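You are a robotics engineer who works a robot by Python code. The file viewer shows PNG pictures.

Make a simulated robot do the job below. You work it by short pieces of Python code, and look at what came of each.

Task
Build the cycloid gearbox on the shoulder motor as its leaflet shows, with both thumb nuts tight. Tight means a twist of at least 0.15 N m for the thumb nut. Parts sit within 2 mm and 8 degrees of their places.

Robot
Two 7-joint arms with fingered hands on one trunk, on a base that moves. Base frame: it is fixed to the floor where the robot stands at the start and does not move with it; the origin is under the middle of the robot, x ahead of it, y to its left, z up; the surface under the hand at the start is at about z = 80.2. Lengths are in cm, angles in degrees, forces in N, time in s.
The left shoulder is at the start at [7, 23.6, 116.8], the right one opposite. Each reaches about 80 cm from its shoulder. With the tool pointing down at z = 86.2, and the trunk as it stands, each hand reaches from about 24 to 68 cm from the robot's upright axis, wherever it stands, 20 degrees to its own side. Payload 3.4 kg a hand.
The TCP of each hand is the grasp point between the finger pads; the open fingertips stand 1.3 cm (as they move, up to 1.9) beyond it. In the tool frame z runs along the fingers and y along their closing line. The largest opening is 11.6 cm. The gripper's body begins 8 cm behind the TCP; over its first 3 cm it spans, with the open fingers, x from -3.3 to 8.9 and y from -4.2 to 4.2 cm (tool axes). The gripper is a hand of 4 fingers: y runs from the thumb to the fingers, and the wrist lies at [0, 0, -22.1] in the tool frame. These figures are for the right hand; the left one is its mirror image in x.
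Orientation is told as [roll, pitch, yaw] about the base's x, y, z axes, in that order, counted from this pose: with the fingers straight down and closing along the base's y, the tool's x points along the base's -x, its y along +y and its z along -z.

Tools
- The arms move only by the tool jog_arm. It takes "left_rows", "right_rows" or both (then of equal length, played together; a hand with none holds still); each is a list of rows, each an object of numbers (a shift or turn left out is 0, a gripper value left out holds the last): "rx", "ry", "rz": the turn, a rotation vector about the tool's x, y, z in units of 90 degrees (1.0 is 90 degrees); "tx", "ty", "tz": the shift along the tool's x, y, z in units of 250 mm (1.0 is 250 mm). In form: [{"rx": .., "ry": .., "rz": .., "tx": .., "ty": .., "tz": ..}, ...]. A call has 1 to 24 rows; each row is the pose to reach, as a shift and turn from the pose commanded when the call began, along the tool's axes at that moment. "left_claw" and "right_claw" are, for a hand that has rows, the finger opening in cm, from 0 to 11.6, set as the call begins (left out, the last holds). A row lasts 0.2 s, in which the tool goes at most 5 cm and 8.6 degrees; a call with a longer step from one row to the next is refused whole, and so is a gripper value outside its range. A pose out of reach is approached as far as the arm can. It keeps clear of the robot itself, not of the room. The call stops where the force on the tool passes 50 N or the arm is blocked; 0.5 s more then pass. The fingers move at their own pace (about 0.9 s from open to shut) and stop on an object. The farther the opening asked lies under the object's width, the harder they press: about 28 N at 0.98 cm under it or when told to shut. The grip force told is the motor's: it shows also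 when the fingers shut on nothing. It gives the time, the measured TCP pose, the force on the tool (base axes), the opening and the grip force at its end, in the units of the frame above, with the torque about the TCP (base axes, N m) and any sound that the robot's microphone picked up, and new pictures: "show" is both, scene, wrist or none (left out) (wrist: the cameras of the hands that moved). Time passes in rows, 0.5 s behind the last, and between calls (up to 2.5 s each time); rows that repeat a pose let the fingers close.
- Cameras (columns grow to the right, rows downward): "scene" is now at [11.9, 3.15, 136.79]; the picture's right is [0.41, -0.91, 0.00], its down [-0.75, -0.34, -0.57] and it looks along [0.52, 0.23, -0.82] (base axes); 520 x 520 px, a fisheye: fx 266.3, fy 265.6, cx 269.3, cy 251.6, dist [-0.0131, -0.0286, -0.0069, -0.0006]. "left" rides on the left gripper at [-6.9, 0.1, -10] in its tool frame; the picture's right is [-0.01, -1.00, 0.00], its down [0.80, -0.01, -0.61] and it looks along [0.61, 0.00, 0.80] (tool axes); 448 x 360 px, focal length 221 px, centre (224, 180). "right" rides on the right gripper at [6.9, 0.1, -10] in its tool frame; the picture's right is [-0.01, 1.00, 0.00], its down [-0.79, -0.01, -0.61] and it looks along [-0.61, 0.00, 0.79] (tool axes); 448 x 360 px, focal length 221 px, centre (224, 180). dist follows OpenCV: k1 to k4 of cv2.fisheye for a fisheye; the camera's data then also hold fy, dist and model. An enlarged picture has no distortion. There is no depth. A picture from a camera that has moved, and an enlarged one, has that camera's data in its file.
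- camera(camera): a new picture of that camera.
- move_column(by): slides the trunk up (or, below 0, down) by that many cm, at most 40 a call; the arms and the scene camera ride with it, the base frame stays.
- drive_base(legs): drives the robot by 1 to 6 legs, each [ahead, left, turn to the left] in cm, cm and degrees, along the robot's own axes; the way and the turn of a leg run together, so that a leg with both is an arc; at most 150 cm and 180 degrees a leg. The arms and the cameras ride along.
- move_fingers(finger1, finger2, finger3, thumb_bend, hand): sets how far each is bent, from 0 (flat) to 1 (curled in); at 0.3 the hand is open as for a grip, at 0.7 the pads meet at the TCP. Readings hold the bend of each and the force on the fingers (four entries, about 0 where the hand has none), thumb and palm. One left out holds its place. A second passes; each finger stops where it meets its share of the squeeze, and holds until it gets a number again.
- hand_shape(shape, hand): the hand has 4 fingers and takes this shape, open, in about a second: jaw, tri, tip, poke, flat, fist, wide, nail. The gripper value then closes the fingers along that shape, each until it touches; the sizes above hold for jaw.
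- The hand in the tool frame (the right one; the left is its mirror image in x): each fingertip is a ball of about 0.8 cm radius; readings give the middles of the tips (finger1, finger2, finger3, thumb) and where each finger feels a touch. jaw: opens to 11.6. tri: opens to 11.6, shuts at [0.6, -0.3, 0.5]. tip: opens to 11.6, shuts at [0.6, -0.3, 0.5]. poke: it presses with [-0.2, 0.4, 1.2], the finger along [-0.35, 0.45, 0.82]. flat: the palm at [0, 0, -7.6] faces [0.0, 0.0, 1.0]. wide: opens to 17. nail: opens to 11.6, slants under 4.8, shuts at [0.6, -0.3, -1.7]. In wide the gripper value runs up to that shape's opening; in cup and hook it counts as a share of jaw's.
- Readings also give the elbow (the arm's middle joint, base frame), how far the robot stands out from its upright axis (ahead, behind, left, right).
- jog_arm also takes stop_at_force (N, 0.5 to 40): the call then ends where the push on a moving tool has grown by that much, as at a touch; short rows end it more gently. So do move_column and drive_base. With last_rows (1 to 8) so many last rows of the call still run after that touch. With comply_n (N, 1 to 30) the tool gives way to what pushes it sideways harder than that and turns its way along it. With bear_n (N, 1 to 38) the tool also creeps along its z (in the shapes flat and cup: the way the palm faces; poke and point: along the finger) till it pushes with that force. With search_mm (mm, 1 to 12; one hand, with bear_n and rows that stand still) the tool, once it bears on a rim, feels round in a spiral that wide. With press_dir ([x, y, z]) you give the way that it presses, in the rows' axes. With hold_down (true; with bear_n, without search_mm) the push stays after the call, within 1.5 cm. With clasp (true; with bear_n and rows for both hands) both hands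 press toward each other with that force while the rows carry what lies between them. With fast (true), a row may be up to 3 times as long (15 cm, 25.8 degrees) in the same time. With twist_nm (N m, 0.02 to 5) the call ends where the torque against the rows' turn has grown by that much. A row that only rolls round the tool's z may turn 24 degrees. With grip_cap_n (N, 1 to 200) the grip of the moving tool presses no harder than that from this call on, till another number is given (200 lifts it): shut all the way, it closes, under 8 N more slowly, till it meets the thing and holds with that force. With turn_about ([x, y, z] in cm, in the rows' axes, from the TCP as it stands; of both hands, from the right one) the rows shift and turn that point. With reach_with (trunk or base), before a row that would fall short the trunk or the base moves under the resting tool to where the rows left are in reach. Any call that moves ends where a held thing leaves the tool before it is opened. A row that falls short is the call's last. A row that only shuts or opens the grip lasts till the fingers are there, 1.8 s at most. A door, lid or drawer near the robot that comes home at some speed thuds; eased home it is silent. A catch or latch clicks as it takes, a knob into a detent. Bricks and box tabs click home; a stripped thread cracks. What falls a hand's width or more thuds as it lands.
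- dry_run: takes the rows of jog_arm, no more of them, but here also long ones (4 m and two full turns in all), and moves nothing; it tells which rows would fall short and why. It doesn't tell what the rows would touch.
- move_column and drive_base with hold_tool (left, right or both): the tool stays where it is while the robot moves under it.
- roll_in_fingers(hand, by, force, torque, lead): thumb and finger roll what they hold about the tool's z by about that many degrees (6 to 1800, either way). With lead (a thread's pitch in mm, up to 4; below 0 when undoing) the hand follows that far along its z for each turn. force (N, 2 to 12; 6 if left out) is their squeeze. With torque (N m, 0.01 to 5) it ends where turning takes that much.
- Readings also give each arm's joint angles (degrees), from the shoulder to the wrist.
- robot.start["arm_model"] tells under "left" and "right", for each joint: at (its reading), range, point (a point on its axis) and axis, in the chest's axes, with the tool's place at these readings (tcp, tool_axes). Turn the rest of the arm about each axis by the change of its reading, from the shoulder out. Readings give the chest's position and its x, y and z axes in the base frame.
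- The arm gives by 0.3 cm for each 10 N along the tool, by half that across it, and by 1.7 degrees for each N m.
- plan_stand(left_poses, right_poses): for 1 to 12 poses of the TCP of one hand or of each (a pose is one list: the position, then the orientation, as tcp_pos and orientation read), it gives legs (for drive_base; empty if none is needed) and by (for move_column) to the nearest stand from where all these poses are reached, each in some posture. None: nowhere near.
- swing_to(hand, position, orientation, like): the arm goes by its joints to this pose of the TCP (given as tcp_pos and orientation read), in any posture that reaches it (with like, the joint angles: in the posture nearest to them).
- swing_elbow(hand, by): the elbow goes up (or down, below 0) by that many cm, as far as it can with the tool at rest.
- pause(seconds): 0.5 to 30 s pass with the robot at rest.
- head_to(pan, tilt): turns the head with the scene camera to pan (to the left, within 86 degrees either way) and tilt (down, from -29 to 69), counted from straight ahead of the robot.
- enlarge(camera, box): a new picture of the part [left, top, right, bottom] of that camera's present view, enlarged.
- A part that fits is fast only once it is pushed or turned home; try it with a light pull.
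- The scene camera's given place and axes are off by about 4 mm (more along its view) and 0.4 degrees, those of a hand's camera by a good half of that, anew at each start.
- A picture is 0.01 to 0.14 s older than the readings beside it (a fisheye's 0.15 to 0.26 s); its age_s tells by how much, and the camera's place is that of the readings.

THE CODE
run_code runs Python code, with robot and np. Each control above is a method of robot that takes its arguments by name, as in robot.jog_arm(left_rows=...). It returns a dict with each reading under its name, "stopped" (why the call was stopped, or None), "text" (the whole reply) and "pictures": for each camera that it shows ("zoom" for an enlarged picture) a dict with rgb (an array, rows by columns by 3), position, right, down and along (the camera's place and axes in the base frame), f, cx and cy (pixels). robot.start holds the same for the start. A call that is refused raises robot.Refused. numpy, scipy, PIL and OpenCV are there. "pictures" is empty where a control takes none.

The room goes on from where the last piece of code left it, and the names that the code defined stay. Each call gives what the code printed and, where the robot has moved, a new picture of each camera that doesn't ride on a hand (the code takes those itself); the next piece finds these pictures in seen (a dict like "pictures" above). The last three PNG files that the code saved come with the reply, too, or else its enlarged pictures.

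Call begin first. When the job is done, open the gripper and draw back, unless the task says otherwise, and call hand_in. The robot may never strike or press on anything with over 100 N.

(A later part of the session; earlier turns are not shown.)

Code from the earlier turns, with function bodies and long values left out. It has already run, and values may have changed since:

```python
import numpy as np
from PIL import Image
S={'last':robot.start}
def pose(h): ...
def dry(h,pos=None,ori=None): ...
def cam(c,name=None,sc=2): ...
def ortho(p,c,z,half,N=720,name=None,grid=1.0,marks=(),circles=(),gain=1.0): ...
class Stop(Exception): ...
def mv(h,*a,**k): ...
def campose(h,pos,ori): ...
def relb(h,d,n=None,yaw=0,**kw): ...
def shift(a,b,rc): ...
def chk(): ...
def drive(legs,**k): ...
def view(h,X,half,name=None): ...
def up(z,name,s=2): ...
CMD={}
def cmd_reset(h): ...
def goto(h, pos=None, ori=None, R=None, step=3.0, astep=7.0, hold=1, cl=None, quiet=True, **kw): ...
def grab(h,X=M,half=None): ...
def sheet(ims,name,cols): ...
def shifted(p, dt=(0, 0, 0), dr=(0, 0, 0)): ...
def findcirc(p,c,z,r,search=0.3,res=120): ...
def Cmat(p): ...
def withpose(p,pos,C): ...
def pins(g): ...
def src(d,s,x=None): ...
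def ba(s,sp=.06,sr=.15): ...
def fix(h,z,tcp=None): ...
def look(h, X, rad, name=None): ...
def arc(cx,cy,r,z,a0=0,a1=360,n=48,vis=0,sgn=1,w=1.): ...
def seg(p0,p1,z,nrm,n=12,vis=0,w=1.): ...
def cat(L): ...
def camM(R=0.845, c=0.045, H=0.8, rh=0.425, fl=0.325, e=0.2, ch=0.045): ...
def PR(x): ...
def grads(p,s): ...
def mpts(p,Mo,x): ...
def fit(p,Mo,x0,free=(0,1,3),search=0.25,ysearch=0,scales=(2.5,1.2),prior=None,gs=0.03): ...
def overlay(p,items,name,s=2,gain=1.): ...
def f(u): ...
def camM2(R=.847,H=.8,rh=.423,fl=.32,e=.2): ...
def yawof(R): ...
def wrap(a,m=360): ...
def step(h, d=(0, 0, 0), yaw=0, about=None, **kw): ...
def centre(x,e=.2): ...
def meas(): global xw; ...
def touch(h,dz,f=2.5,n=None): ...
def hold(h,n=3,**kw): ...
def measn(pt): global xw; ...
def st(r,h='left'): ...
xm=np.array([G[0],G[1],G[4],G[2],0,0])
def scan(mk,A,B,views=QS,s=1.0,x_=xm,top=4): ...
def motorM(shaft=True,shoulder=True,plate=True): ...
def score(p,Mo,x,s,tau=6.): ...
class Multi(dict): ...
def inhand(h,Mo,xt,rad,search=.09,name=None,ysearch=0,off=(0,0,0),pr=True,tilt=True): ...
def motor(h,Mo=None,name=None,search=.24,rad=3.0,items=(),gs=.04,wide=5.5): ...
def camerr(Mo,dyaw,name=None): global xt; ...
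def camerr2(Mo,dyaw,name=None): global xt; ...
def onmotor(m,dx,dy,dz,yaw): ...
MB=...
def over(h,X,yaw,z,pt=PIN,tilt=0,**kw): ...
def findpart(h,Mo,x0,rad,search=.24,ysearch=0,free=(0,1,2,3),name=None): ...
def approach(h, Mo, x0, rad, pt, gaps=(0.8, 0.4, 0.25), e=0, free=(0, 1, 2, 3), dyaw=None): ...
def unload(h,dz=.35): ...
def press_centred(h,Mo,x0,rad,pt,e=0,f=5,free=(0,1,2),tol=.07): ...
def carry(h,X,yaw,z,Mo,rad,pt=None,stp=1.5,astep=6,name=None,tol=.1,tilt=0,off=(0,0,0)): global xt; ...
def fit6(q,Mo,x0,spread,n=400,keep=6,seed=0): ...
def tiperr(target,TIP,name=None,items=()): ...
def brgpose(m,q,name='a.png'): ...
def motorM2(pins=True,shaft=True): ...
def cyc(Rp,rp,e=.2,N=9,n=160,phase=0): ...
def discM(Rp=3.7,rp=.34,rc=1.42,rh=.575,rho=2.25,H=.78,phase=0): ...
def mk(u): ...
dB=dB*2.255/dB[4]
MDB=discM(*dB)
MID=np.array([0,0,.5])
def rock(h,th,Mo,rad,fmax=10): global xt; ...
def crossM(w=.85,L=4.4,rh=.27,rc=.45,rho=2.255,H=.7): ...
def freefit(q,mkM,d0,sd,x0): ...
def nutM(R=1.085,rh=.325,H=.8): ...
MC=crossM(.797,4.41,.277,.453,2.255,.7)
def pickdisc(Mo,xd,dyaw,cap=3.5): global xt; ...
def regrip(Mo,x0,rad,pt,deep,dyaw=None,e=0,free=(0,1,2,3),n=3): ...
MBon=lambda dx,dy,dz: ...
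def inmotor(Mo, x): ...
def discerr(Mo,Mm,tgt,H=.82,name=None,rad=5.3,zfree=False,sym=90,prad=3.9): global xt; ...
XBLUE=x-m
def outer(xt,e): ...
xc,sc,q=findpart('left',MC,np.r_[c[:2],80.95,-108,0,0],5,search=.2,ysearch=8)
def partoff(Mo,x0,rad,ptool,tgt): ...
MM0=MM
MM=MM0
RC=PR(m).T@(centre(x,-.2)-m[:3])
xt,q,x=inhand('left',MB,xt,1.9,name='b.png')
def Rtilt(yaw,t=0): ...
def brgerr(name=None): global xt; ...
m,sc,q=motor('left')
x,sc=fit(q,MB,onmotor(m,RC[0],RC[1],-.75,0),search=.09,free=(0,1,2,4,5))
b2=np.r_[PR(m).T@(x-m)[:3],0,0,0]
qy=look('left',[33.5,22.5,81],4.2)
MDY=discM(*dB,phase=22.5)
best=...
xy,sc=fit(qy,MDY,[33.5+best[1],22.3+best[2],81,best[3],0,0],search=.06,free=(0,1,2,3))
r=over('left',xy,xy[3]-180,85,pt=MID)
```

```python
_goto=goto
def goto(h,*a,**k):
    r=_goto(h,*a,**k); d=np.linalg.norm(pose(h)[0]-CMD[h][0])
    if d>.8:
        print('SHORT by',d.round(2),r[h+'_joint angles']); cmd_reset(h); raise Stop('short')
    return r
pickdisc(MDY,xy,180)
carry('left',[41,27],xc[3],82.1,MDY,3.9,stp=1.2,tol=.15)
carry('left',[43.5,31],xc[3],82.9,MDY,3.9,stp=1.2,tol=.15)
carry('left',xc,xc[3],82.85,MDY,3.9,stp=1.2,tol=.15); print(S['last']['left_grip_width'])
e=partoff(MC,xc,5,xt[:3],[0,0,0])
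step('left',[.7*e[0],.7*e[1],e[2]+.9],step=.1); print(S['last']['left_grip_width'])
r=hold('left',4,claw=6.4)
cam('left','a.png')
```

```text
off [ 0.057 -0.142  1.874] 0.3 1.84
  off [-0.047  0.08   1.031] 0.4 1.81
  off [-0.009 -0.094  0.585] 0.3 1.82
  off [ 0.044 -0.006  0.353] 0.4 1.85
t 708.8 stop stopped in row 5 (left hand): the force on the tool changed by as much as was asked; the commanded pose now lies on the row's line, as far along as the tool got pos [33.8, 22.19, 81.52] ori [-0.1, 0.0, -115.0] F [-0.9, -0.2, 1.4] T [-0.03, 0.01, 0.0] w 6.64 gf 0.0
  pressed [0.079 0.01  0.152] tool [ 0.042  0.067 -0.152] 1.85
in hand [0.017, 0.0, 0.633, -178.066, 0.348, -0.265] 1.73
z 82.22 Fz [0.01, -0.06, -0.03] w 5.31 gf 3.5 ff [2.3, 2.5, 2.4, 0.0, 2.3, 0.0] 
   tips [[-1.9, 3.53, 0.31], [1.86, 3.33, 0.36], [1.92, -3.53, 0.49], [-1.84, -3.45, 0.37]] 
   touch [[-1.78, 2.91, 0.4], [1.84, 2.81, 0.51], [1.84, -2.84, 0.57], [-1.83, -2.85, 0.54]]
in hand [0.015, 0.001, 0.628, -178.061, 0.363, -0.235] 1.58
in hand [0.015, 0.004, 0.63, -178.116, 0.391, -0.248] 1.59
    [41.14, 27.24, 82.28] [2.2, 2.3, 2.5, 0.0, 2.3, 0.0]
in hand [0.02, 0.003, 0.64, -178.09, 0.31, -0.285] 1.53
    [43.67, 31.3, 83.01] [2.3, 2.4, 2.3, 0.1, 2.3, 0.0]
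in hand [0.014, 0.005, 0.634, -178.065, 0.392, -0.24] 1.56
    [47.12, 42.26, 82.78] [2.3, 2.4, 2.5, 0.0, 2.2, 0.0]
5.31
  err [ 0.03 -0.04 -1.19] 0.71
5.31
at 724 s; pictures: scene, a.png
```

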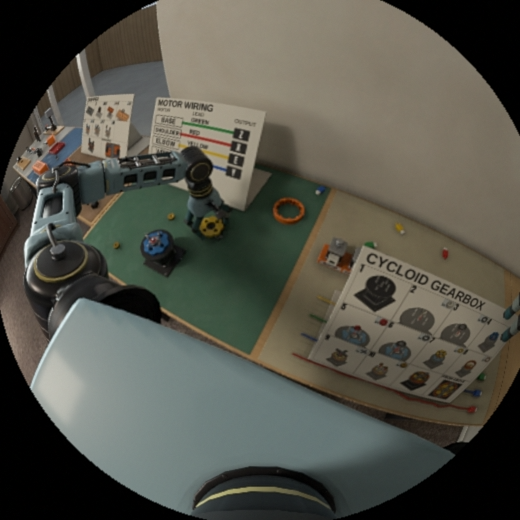

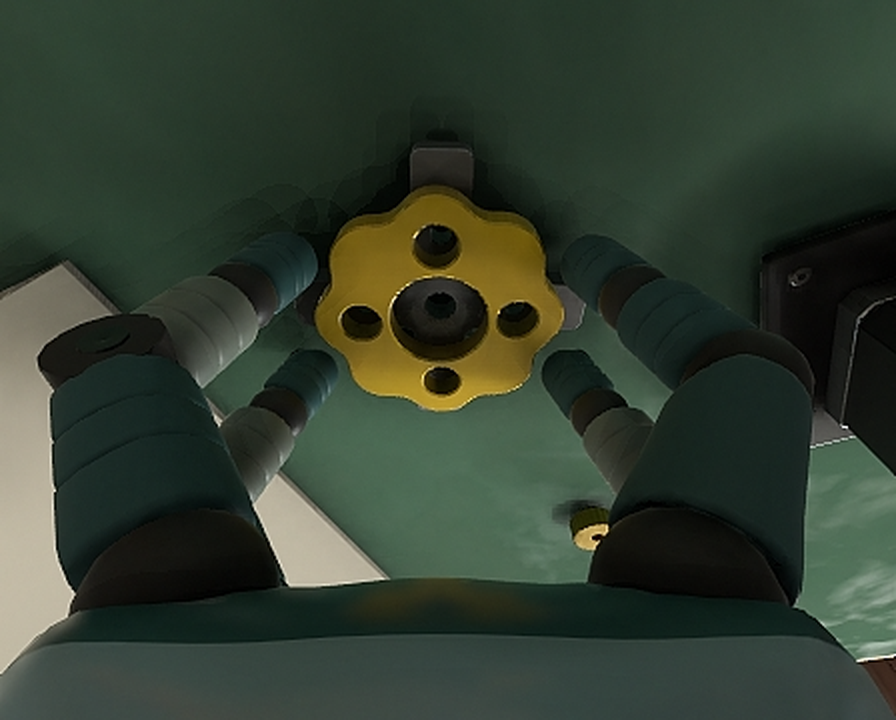

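```python
x=regrip(MDY,np.r_[xc[:2],81.8,xc[3]+182,0,0],4.0,MID,.22,dyaw=181.5,n=4)
r=hold('left',8,claw=4.4,grip_cap_n=4); st(r)
xt,q,x=inhand('left',MDY,np.r_[0,0,.3,181.5,0,0],3.9,search=.15)
step('left',[0,0,1.2],hold=2); st(S['last']); xt,q,x=inhand('left',MDY,xt,3.9,name='a.png')
```

```text
off [-0.013 -0.002  0.481] 0.5 1.69
  off [ 0.084  0.023 -0.016] 0.4 1.71
  off [-0.004 -0.06   0.016] 0.4 1.72
z 82.19 Fz [0.08, 0.26, 1.18] w 4.7 gf 4.2 ff [3.8, 2.9, 3.5, 0.0, 3.0, 0.0] 
   tips [[-1.89, 3.19, 0.41], [1.92, 3.07, 0.43], [1.91, -3.14, 0.46], [-1.9, -3.12, 0.41]] 
   touch [[-1.79, 2.85, 0.37], [1.8, 2.81, 0.41], [1.78, -2.84, 0.48], [-1.89, -2.79, 0.4]]
in hand [0.017, -0.007, 0.324, -178.42, -0.119, 0.089] 1.51
z 83.27 Fz [-0.4, -0.05, 0.33] w 4.68 gf 4.4 ff [4.1, 3.3, 3.8, 0.0, 3.6, 0.0] 
   tips [[-1.89, 3.19, 0.41], [1.92, 3.07, 0.43], [1.91, -3.14, 0.46], [-1.9, -3.12, 0.41]] 
   touch [[-1.72, 2.86, 0.41], [1.78, 2.81, 0.42], [1.8, -2.91, 0.54], [-1.96, -2.78, 0.4]]
in hand [0.017, -0.003, 0.331, -177.785, -0.061, 0.144] 1.38
at 728 s; pictures: scene, a.png
```

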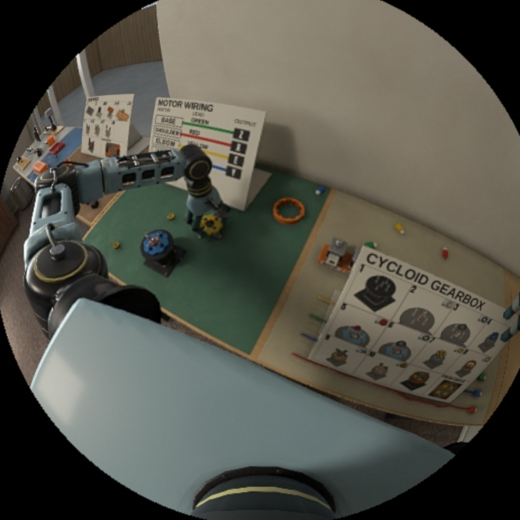

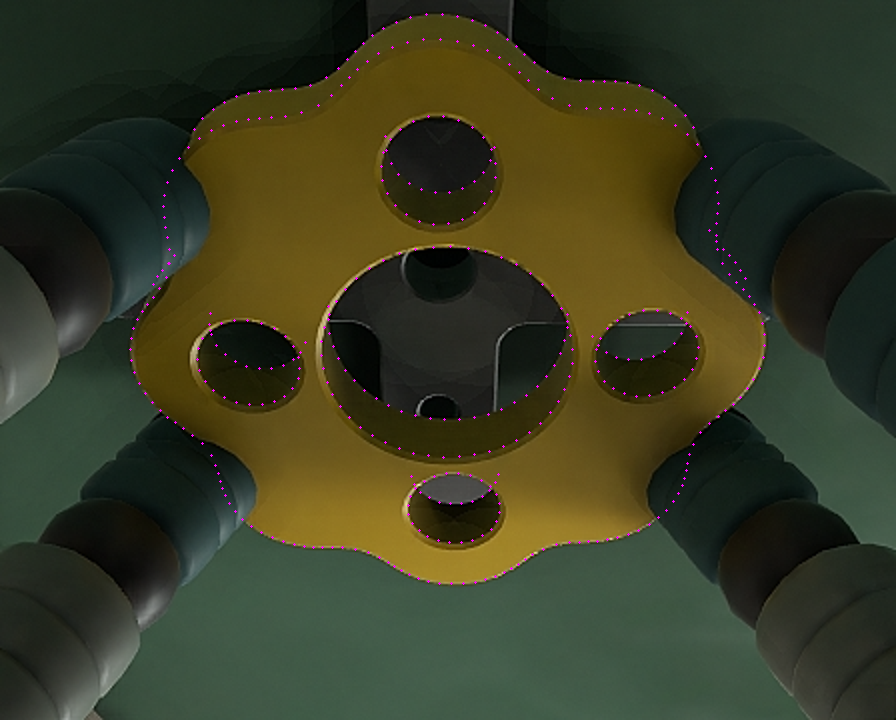

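```python
yw=4.2-wrap(xt[3],90)-90; print(yw)
carry('left',[46,43],yw,93,MDY,3.9,stp=1.2,tol=.15)
carry('left',onmotor(xm,b2[0],b2[1],0,0),yw,93,MDY,3.9,stp=1.2,tol=.15)
bl=np.r_[PR(xm).T@XBLUE[:3],XBLUE[3],0,0]; bl[2]=-1.76
Mb=inmotor(MDB,bl); Mb=(Mb[0],Mb[1],Mb[2],Mb[3]*.5)
MM3=cat([MM0,inmotor(MB,b2),Mb])
for g in [1.5,1.2,1.05]:
    e,ey=discerr(MDY,MM3,(b2[0],.15,0,0))
    step('left',[.75*e[0],.75*e[1],e[2]+g],ey if abs(ey)>.4 else 0,about=xt[:3],step=.4)
e,ey=discerr(MDY,MM3,(b2[0],.15,0,0),name='a.png',zfree=True)
```

```text
-88.01502987638217
in hand [0.024, -0.001, 0.341, -177.86, -0.203, -0.16] 1.29
    [46.18, 43.17, 93.01] [4.2, 3.3, 3.8, 0.0, 3.6, 0.1]
in hand [0.027, -0.001, 0.34, -177.876, -0.119, -0.204] 1.52
    [32.49, 48.99, 92.85] [4.0, 3.2, 3.8, 0.1, 3.6, 0.0]
in hand [0.029, -0.001, 0.34, -177.849, -0.161, -0.195] 1.51
   motor [ 0.041 -0.013  0.   ] 1.28 err [ 0.055 -0.275 -1.98 ] yaw -0.15 [-0.9, 0.0, 0.6] 4.68
in hand [0.026, 0.0, 0.336, -177.872, -0.116, -0.147] 1.51
   motor [ 0.129 -0.099  0.   ] 1.28 err [ 0.043 -0.012 -1.539] yaw -0.19 [0.1, 0.5, -0.6] 4.68
in hand [0.026, -0.0, 0.334, -177.89, -0.097, -0.15] 1.53
   motor [0.047 0.024 0.   ] 1.33 err [ 0.007  0.028 -1.232] yaw -0.17 [0.0, 0.7, -0.2] 4.68
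in hand [0.026, -0.0, 0.335, -177.904, -0.109, -0.145] 1.53
   motor [ 0.031 -0.093  0.01 ] 1.41 err [-0.02   0.013 -0.985] yaw -0.15 [0.1, -0.3, 0.2] 4.68
at 736 s; pictures: scene, a.png
```

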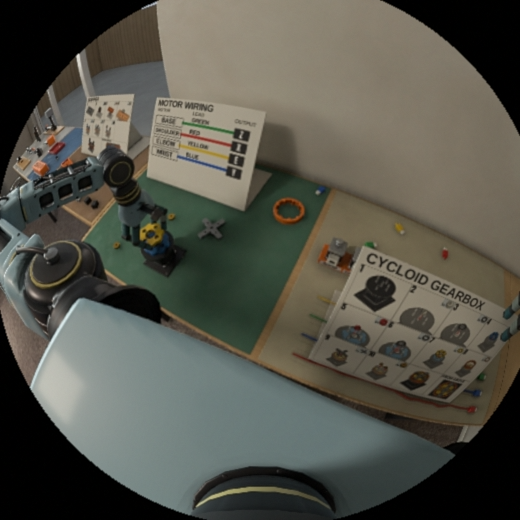

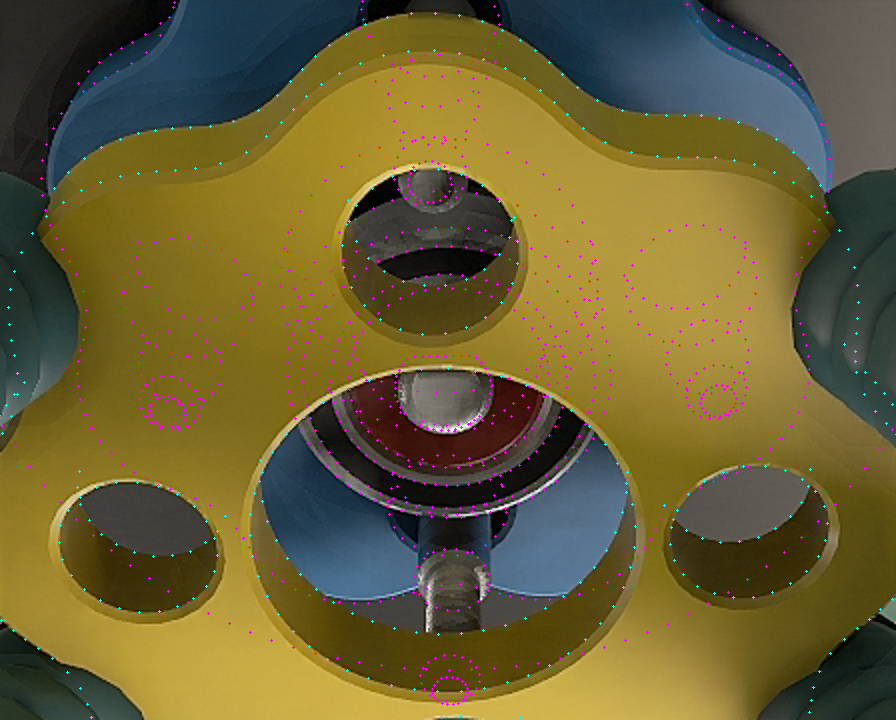

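```python
try:
  for g,ty in [(.4,.15),(-.25,.16),(-.5,.18),(-.65,.19),(-.85,.19),(-1.05,.19),(-1.25,.19)]:
    e,ey=discerr(MDY,MM3,(b2[0]*.7,ty,0,0),zfree=True)
    step('left',[.55*e[0],.55*e[1],e[2]+g],ey if abs(ey)>.4 else 0,about=xt[:3],step=.12,stop_at_force=3)
except Stop as s: print(s)
e,ey=discerr(MDY,MM3,(b2[0],b2[1],0,0),name='a.png',zfree=True); st(S['last'])
```

```text
in hand [0.026, -0.001, 0.335, -177.91, -0.115, -0.159] 1.54
   motor [ 0.031 -0.094  0.011] 1.4 err [-0.008  0.013 -0.984] yaw -0.15 [0.1, -0.3, 0.2] 4.68
in hand [0.025, -0.0, 0.335, -177.854, -0.114, -0.156] 1.58
   motor [ 0.046  0.032 -0.009] 1.56 err [ 0.046  0.113 -0.58 ] yaw -0.18 [0.2, 0.2, -0.6] 4.68
in hand [0.023, -0.001, 0.332, -177.866, -0.089, -0.183] 1.61
   motor [ 0.002  0.123 -0.1  ] 1.71 err [-0.089  0.019  0.244] yaw -0.16 [0.0, -0.2, -1.2] 4.68
in hand [0.025, -0.0, 0.337, -177.867, -0.171, -0.127] 1.58
   motor [ 0.046  0.023 -0.014] 1.81 err [-0.09  -0.05   0.553] yaw -0.18 [-0.4, -1.1, -1.1] 4.68
in hand [0.026, -0.001, 0.336, -177.803, -0.142, -0.046] 1.59
   motor [ 0.008 -0.033  0.004] 1.91 err [-0.036 -0.04   0.691] yaw -0.23 [0.6, 0.4, 0.3] 4.68
in hand [0.023, 0.0, 0.33, -177.885, -0.086, -0.136] 1.61
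   motor [ 0.043 -0.008  0.009] 1.9 err [0.034 0.039 0.847] yaw -0.16 [-1.1, 0.1, -1.5] 4.68
in hand [0.026, -0.001, 0.337, -177.942, -0.216, -0.201] 1.59
   motor [ 0.023  0.111 -0.158] 1.94 err [-0.065  0.087  0.93 ] yaw -0.11 [0.9, 0.5, -0.5] 4.68
in hand [0.023, 0.001, 0.333, -177.913, -0.119, -0.216] 1.52
   motor [ 0.016 -0.015  0.024] 2.03 err [-0.105  0.033  1.381] yaw -0.16 [-0.3, -0.4, -0.3] 4.68
z 89.49 Fz [-0.3, -0.4, -0.3] w 4.68 gf 4.5 ff [4.2, 3.3, 3.8, 0.1, 3.6, 0.0] 
   tips [[-1.89, 3.19, 0.41], [1.92, 3.07, 0.43], [1.91, -3.14, 0.46], [-1.9, -3.12, 0.41]] 
   touch [[-1.76, 2.87, 0.35], [1.81, 2.86, 0.44], [1.81, -2.88, 0.49], [-1.88, -2.84, 0.38]]
at 744 s; pictures: scene, a.png
```

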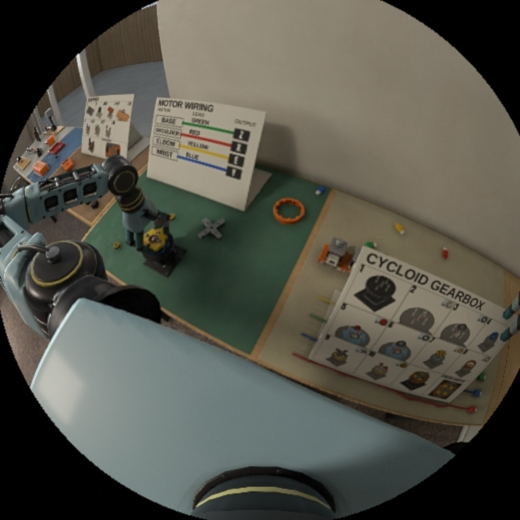

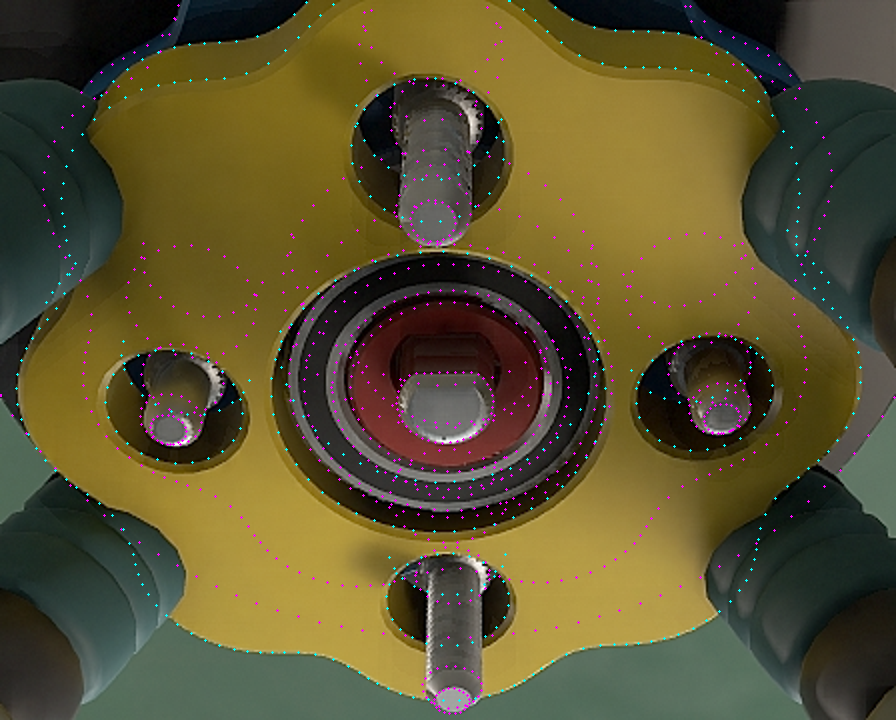

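```python
step('left',[-.07,0,0]); r=touch('left',.3,f=2.5)
r=hold('left',5,claw=6.8)
cmd_reset('left'); step('left',[0,0,4.5],step=1); hold('left',3,claw=9)
RES=[]
for yw in [-88,-178]:
    over('left',xm,yw,94,pt=[.5,0,0])
    m,sc,q=motor('left',Mo=MM0,search=.28); qw=look('left',xm[:3]+[0,0,-1.2],4.4)
    x,sc=fit(qw,MDY,onmotor(m,0,.2,-.85,0),search=.09,free=(0,1,2,3,4,5)); print('yellow',(x-m).round(3),sc)
    xb_,sc=fit(q,MB,onmotor(m,0,.2,-.73,0),search=.09,free=(0,1,2,4,5)); print('brg',(xb_-m).round(3),sc)
    xl,sc=fit(qw,MDB,onmotor(m,bl[0],bl[1],-1.76,0),search=.06,free=(0,1,3)); print('blue',(xl-m).round(3),sc)
    RES.append((x-m,xb_-m,xl-m))
    overlay(qw,[(MDY,x),(MB,xb_)],'a.png' if yw==-88 else 'b.png',gain=1.2)
qs=look('left',m[:3],1.2); ortho(qs,m[:2],m[2]-.3,1.,name='c.png',grid=.2)
```

```text
t 745.7 stop stopped in row 4 (left hand): the force on the tool changed by as much as was asked; the commanded pose now lies on the row's line, as far along as the tool got pos [32.49, 48.68, 89.36] ori [0.1, -0.4, -87.7] F [1.0, 0.4, -0.4] T [0.01, -0.02, 0.01] w 4.68 gf 3.7
yellow [-0.008  0.134 -0.887  0.382 -0.08   0.041] 1.8338640893290379
brg [-0.047  0.115 -0.758  0.     0.271 -0.063] 2.0538473729214224
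blue [ 0.014 -0.182 -1.76   1.074  0.     0.   ] 0.7626820733830463
yellow [-0.02   0.134 -0.862  0.301 -0.123  0.299] 1.9280319005667375
brg [-0.067  0.145 -0.775  0.     0.3   -0.005] 1.8212025663096396
blue [ 0.003 -0.193 -1.76   0.787  0.     0.   ] 0.8707946530300058
at 754 s; pictures: scene, a.png, b.png, c.png
```

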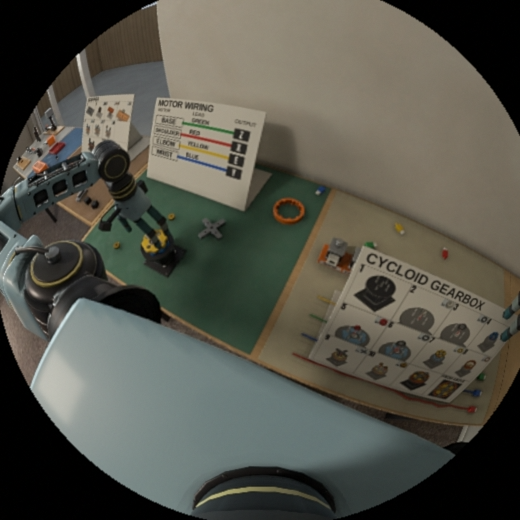

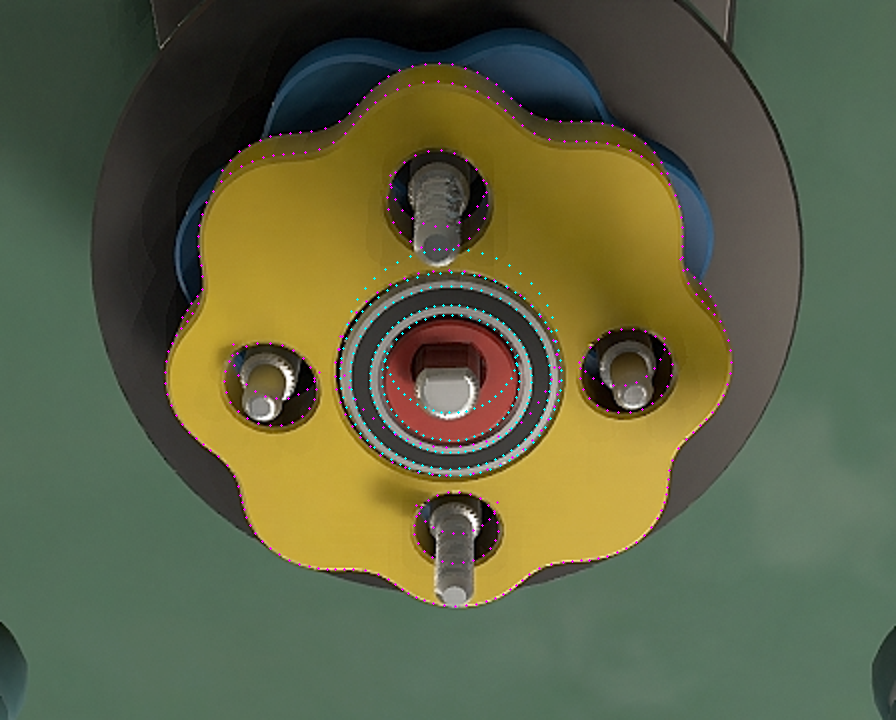

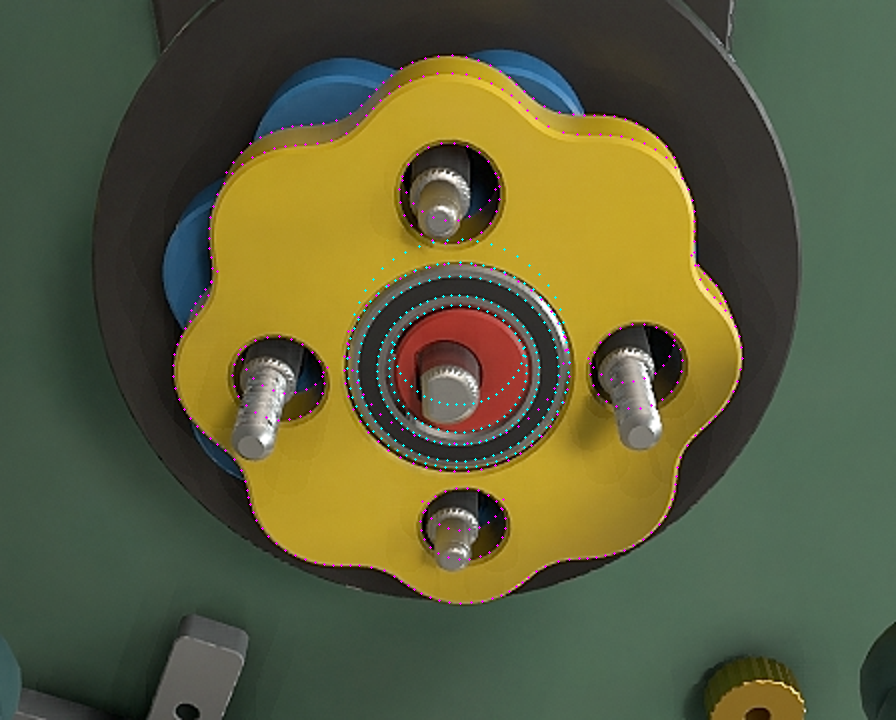

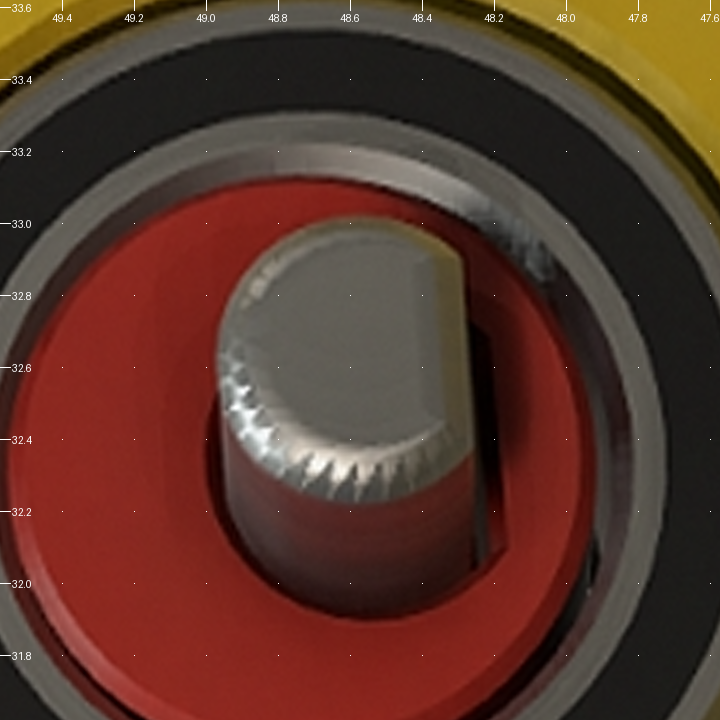

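```python
p=cam('scene','s.png'); p=cam('left','l.png'); p=cam('right','r.png')
```

```text
at 754 s; pictures: s.png, l.png, r.png
```

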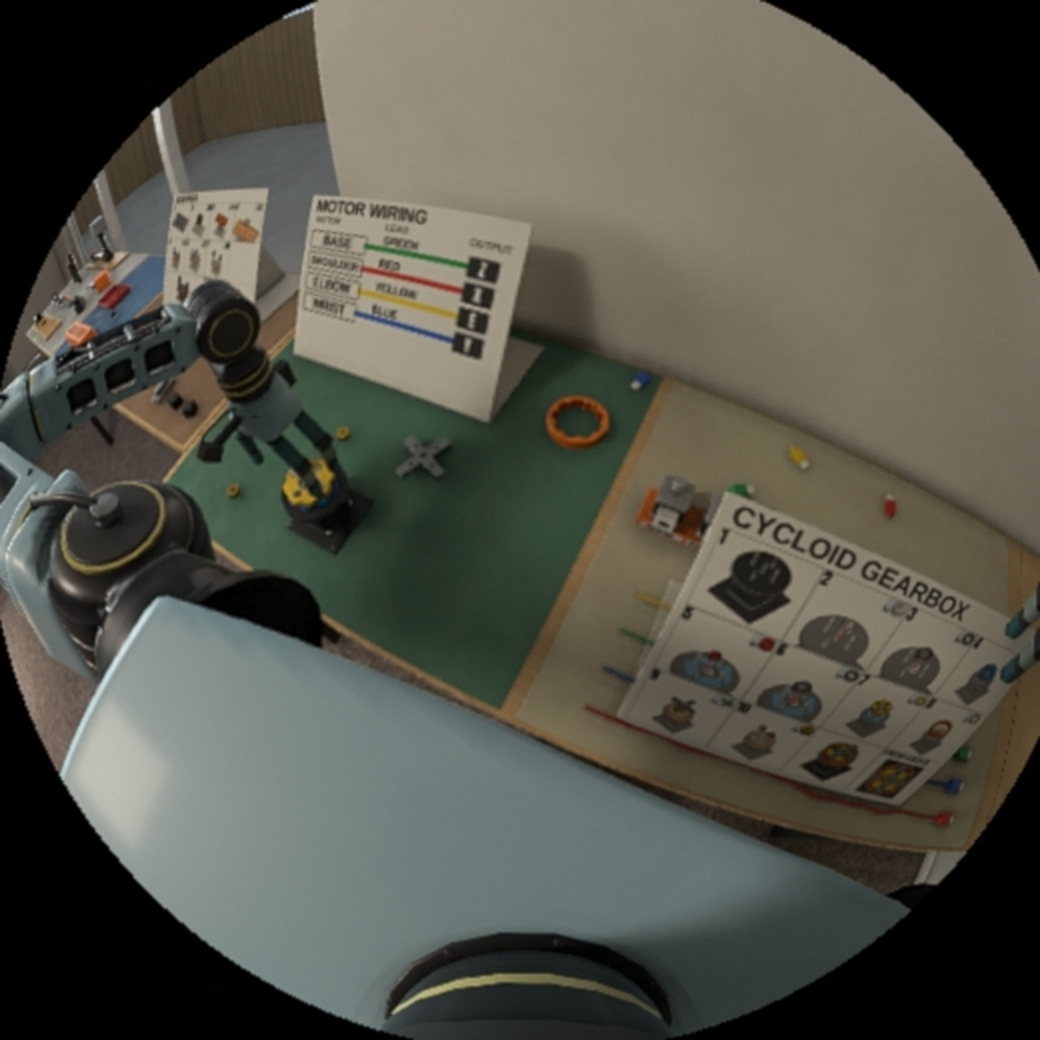

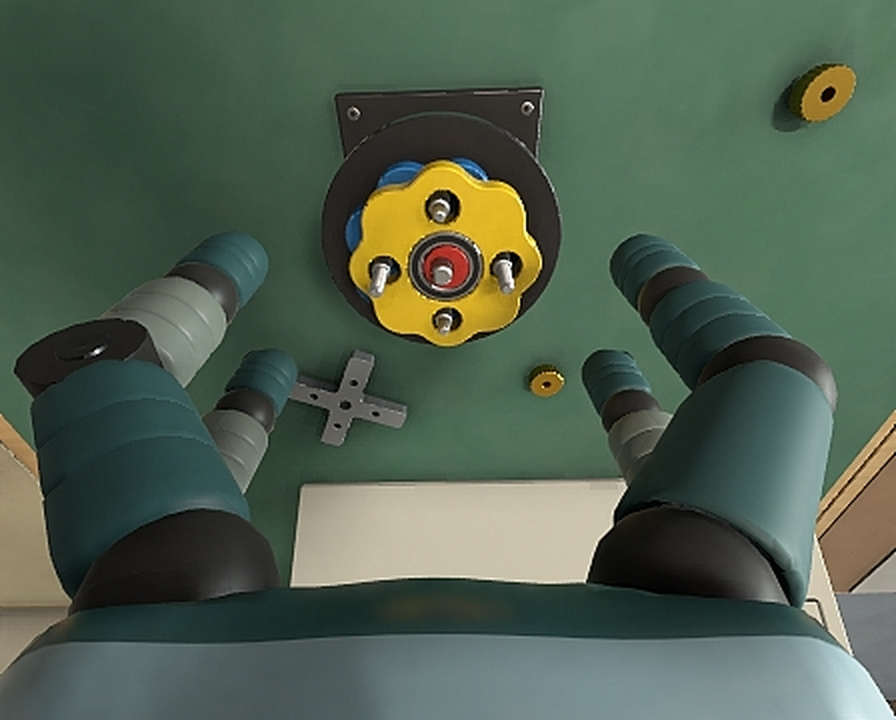

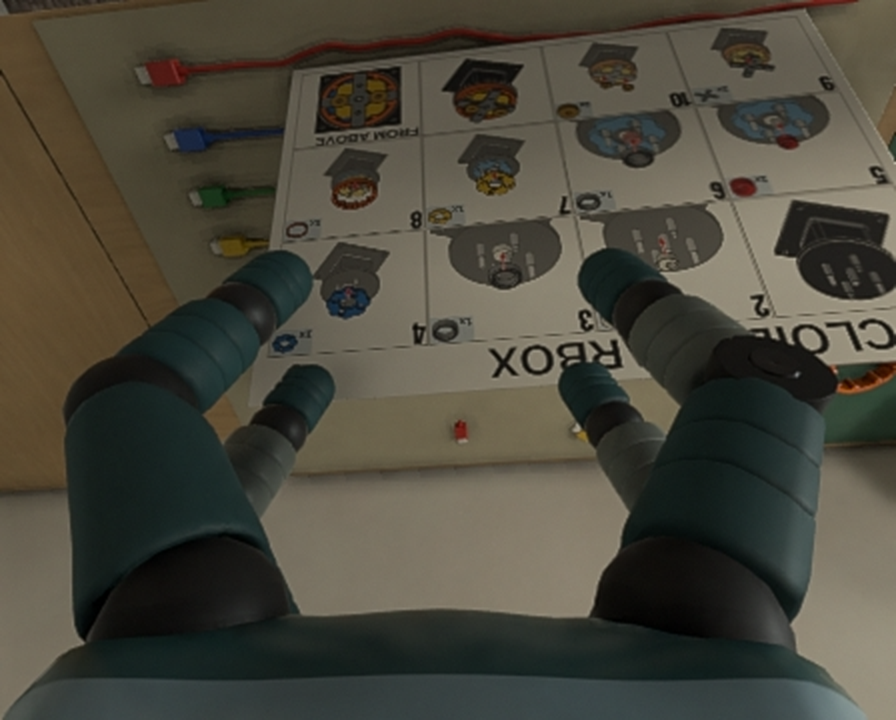

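```python
def zrot(box,name):
    z=robot.enlarge(camera='right',box=box)['pictures']['zoom']
    Image.fromarray(z['rgb']).rotate(180).resize((z['rgb'].shape[1]*2,z['rgb'].shape[0]*2),Image.BICUBIC).save(name)
zrot([145,25,215,81],'a.png'); zrot([205,15,275,71],'b.png'); zrot([140,62,215,122],'c.png')
```

```text
at 754 s; pictures: a.png, b.png, c.png
```

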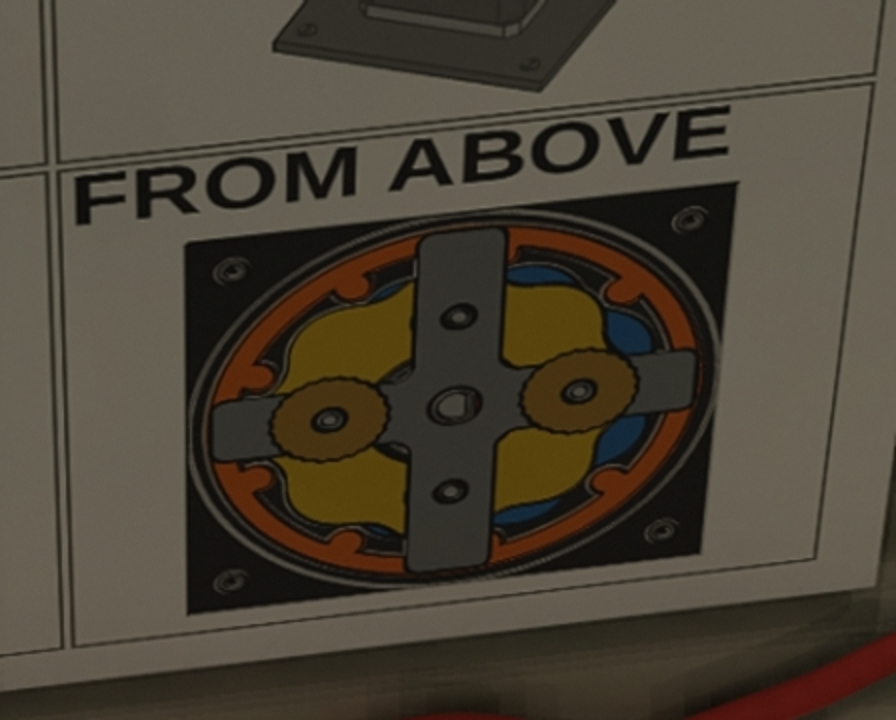

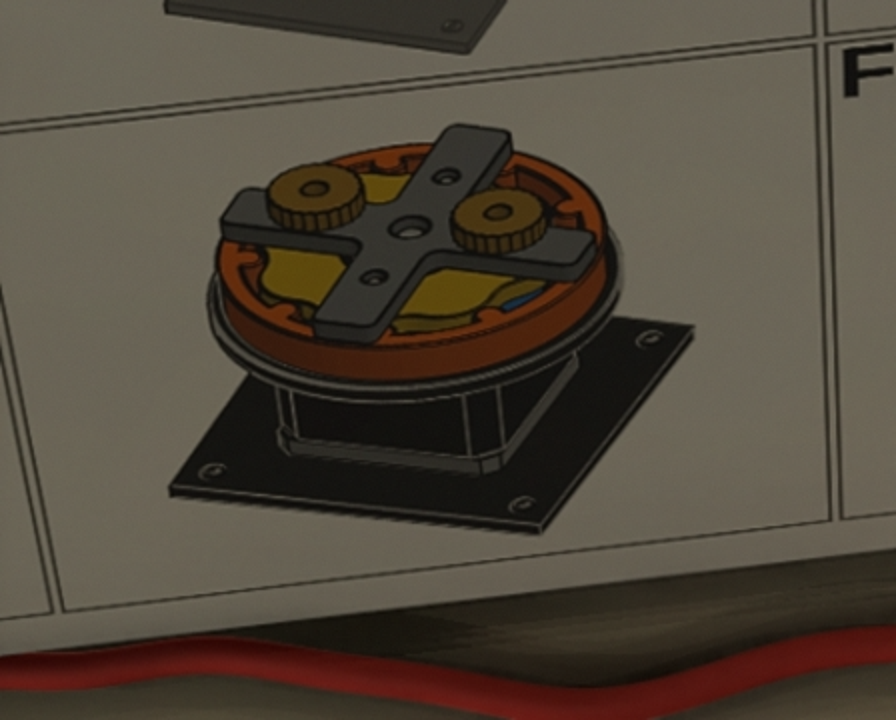

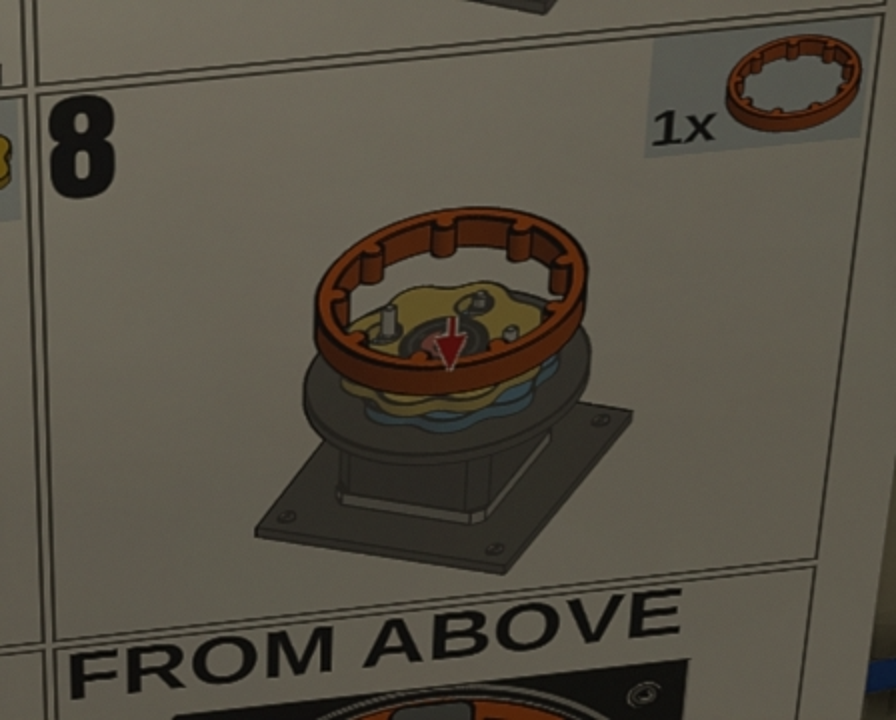

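```python
cmd_reset('left'); step('left',[0,0,2])
dry('left',[63.5,26.3,90],[0,0,-178]); dry('left',[63.5,26.3,81.6],[0,0,-178])
print(robot.plan_stand(left_poses=[[63.5,26.3,81.6,0,0,-178],[63.5,26.3,94,0,0,-178],[32.5,48.6,94,0,0,-178],[32.5,48.6,88,0,0,-178]])['text'])
```

```text
every row is in reach
left fingertips at the last pose, as now bent (base frame): [[61.8, 21.1, 89.4], [65.6, 21.2, 89.4], [65.3, 31.8, 89.4], [61.6, 31.7, 89.5]]
every row is in reach
left fingertips at the last pose, as now bent (base frame): [[61.8, 21.1, 81.0], [65.6, 21.3, 81.0], [65.3, 31.8, 81.0], [61.6, 31.7, 81.1]]
legs: [[7.5, 0.0, 0.0]]
by: -10.0
at 755 s; pictures: scene
```

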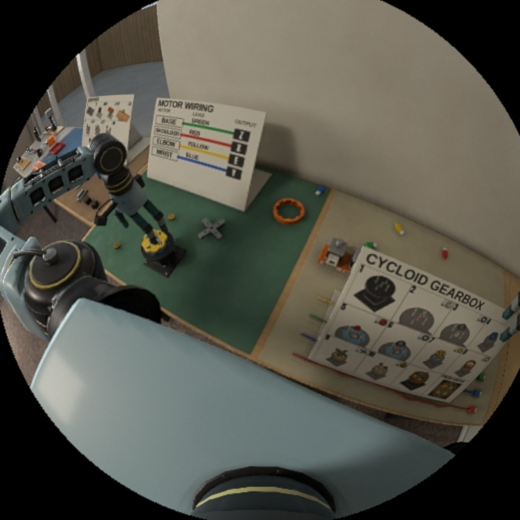

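```python
r=goto('left',[46,30,95],[0,0,-178]); print(r['left_elbow'],r['left_joint angles'])
r=goto('left',[58,25.5,93],[0,0,-178],step=2); print(r['left_elbow'],r['left_joint angles'],r['chest position'])
cam('left','l.png'); cam('scene','s.png')
```

```text
[23.17, 51.09, 118.53] [68.8, 70.4, -74.4, 119.2, 81.4, -89.7, -39.3]
[32.74, 43.2, 115.8] [73.0, 44.5, -77.2, 86.2, 77.6, -90.0, -47.0] [4.96, 2.42, 121.58]
at 759 s; pictures: scene, l.png, s.png
```

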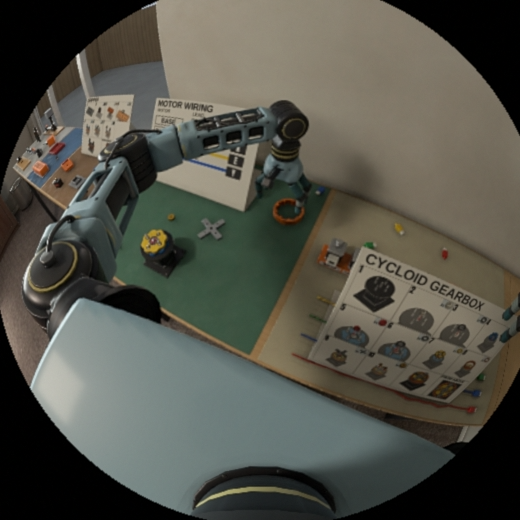

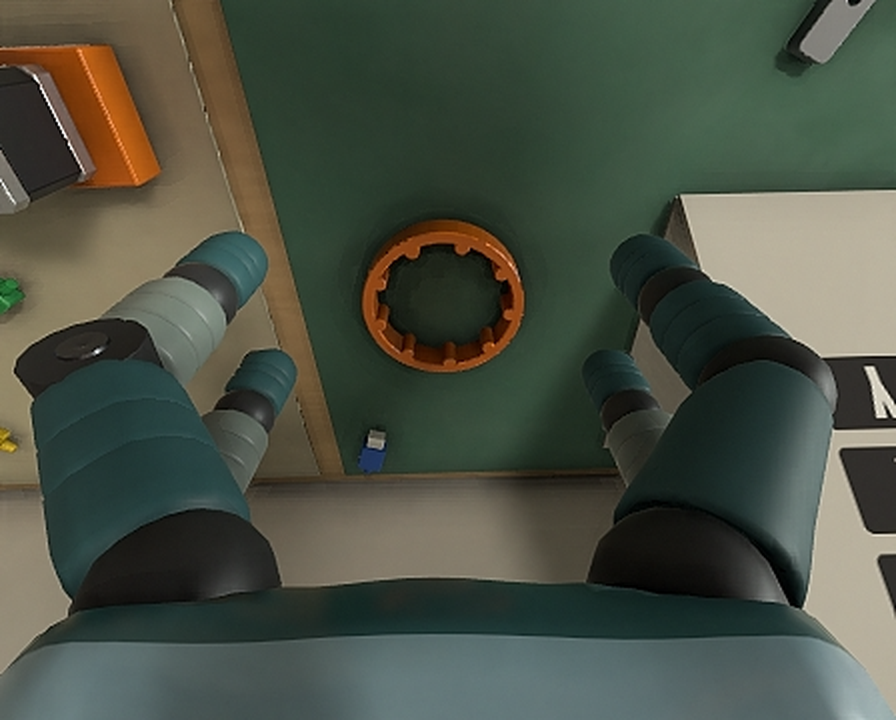

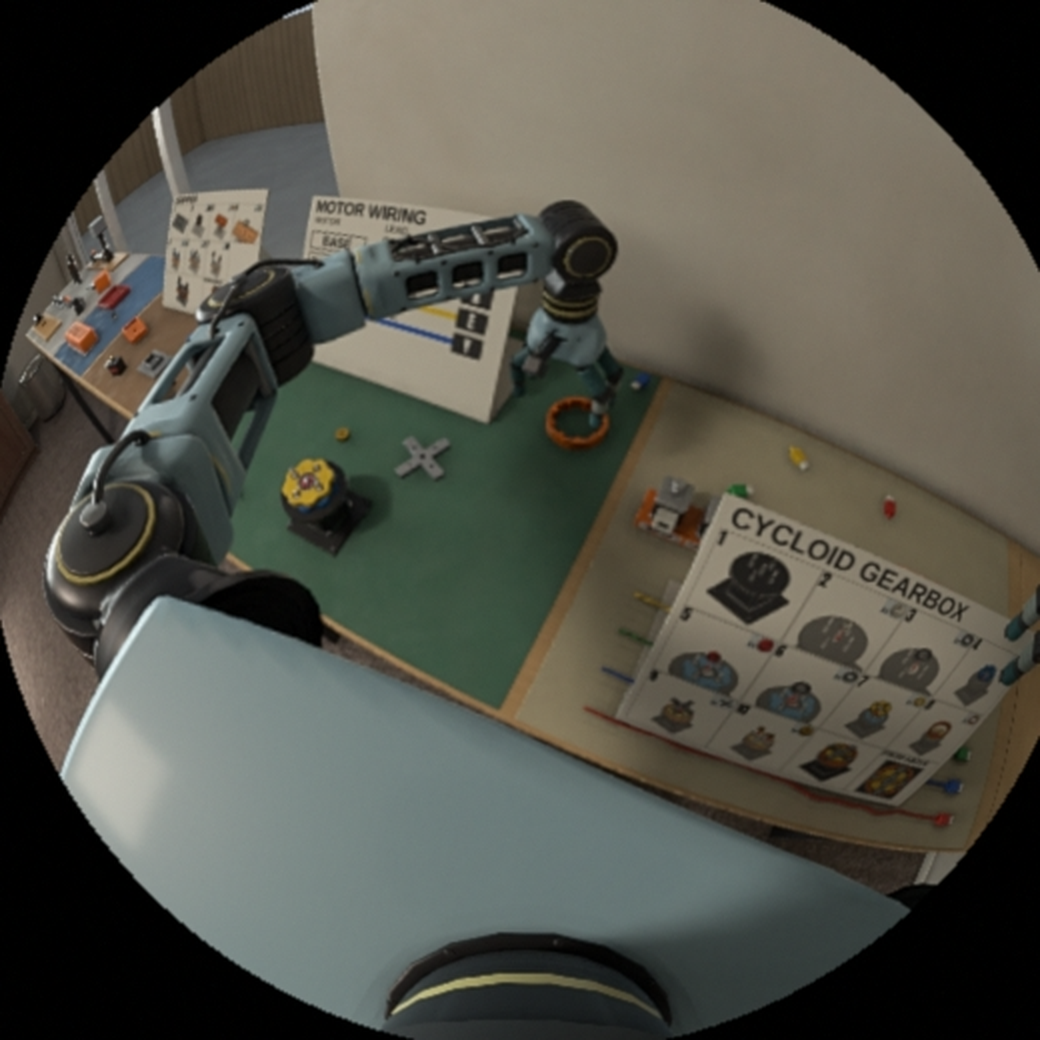

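```python
QR=[look('left',[63.5,26,81.5],5.0)]
r=goto('left',[63.3,26.0,88.5],[0,0,-178],step=2,cl=10); print(r['left_elbow'],r['left_joint angles'],r['chest position'])
QR.append(look('left',[63.5,26,81.5],4.6,'a.png'))
ortho(QR[1],[63.5,26],82.0,5.5,name='o.png',gain=1.3); ortho(QR[0],[63.5,26],82.0,5.5,name='o2.png',gain=1.3)
```

```text
[35.31, 38.41, 114.57] [71.6, 33.1, -78.1, 63.4, 75.3, -84.7, -58.0] [4.98, 2.4, 121.58]
at 761 s; pictures: scene, a.png, o.png, o2.png
```

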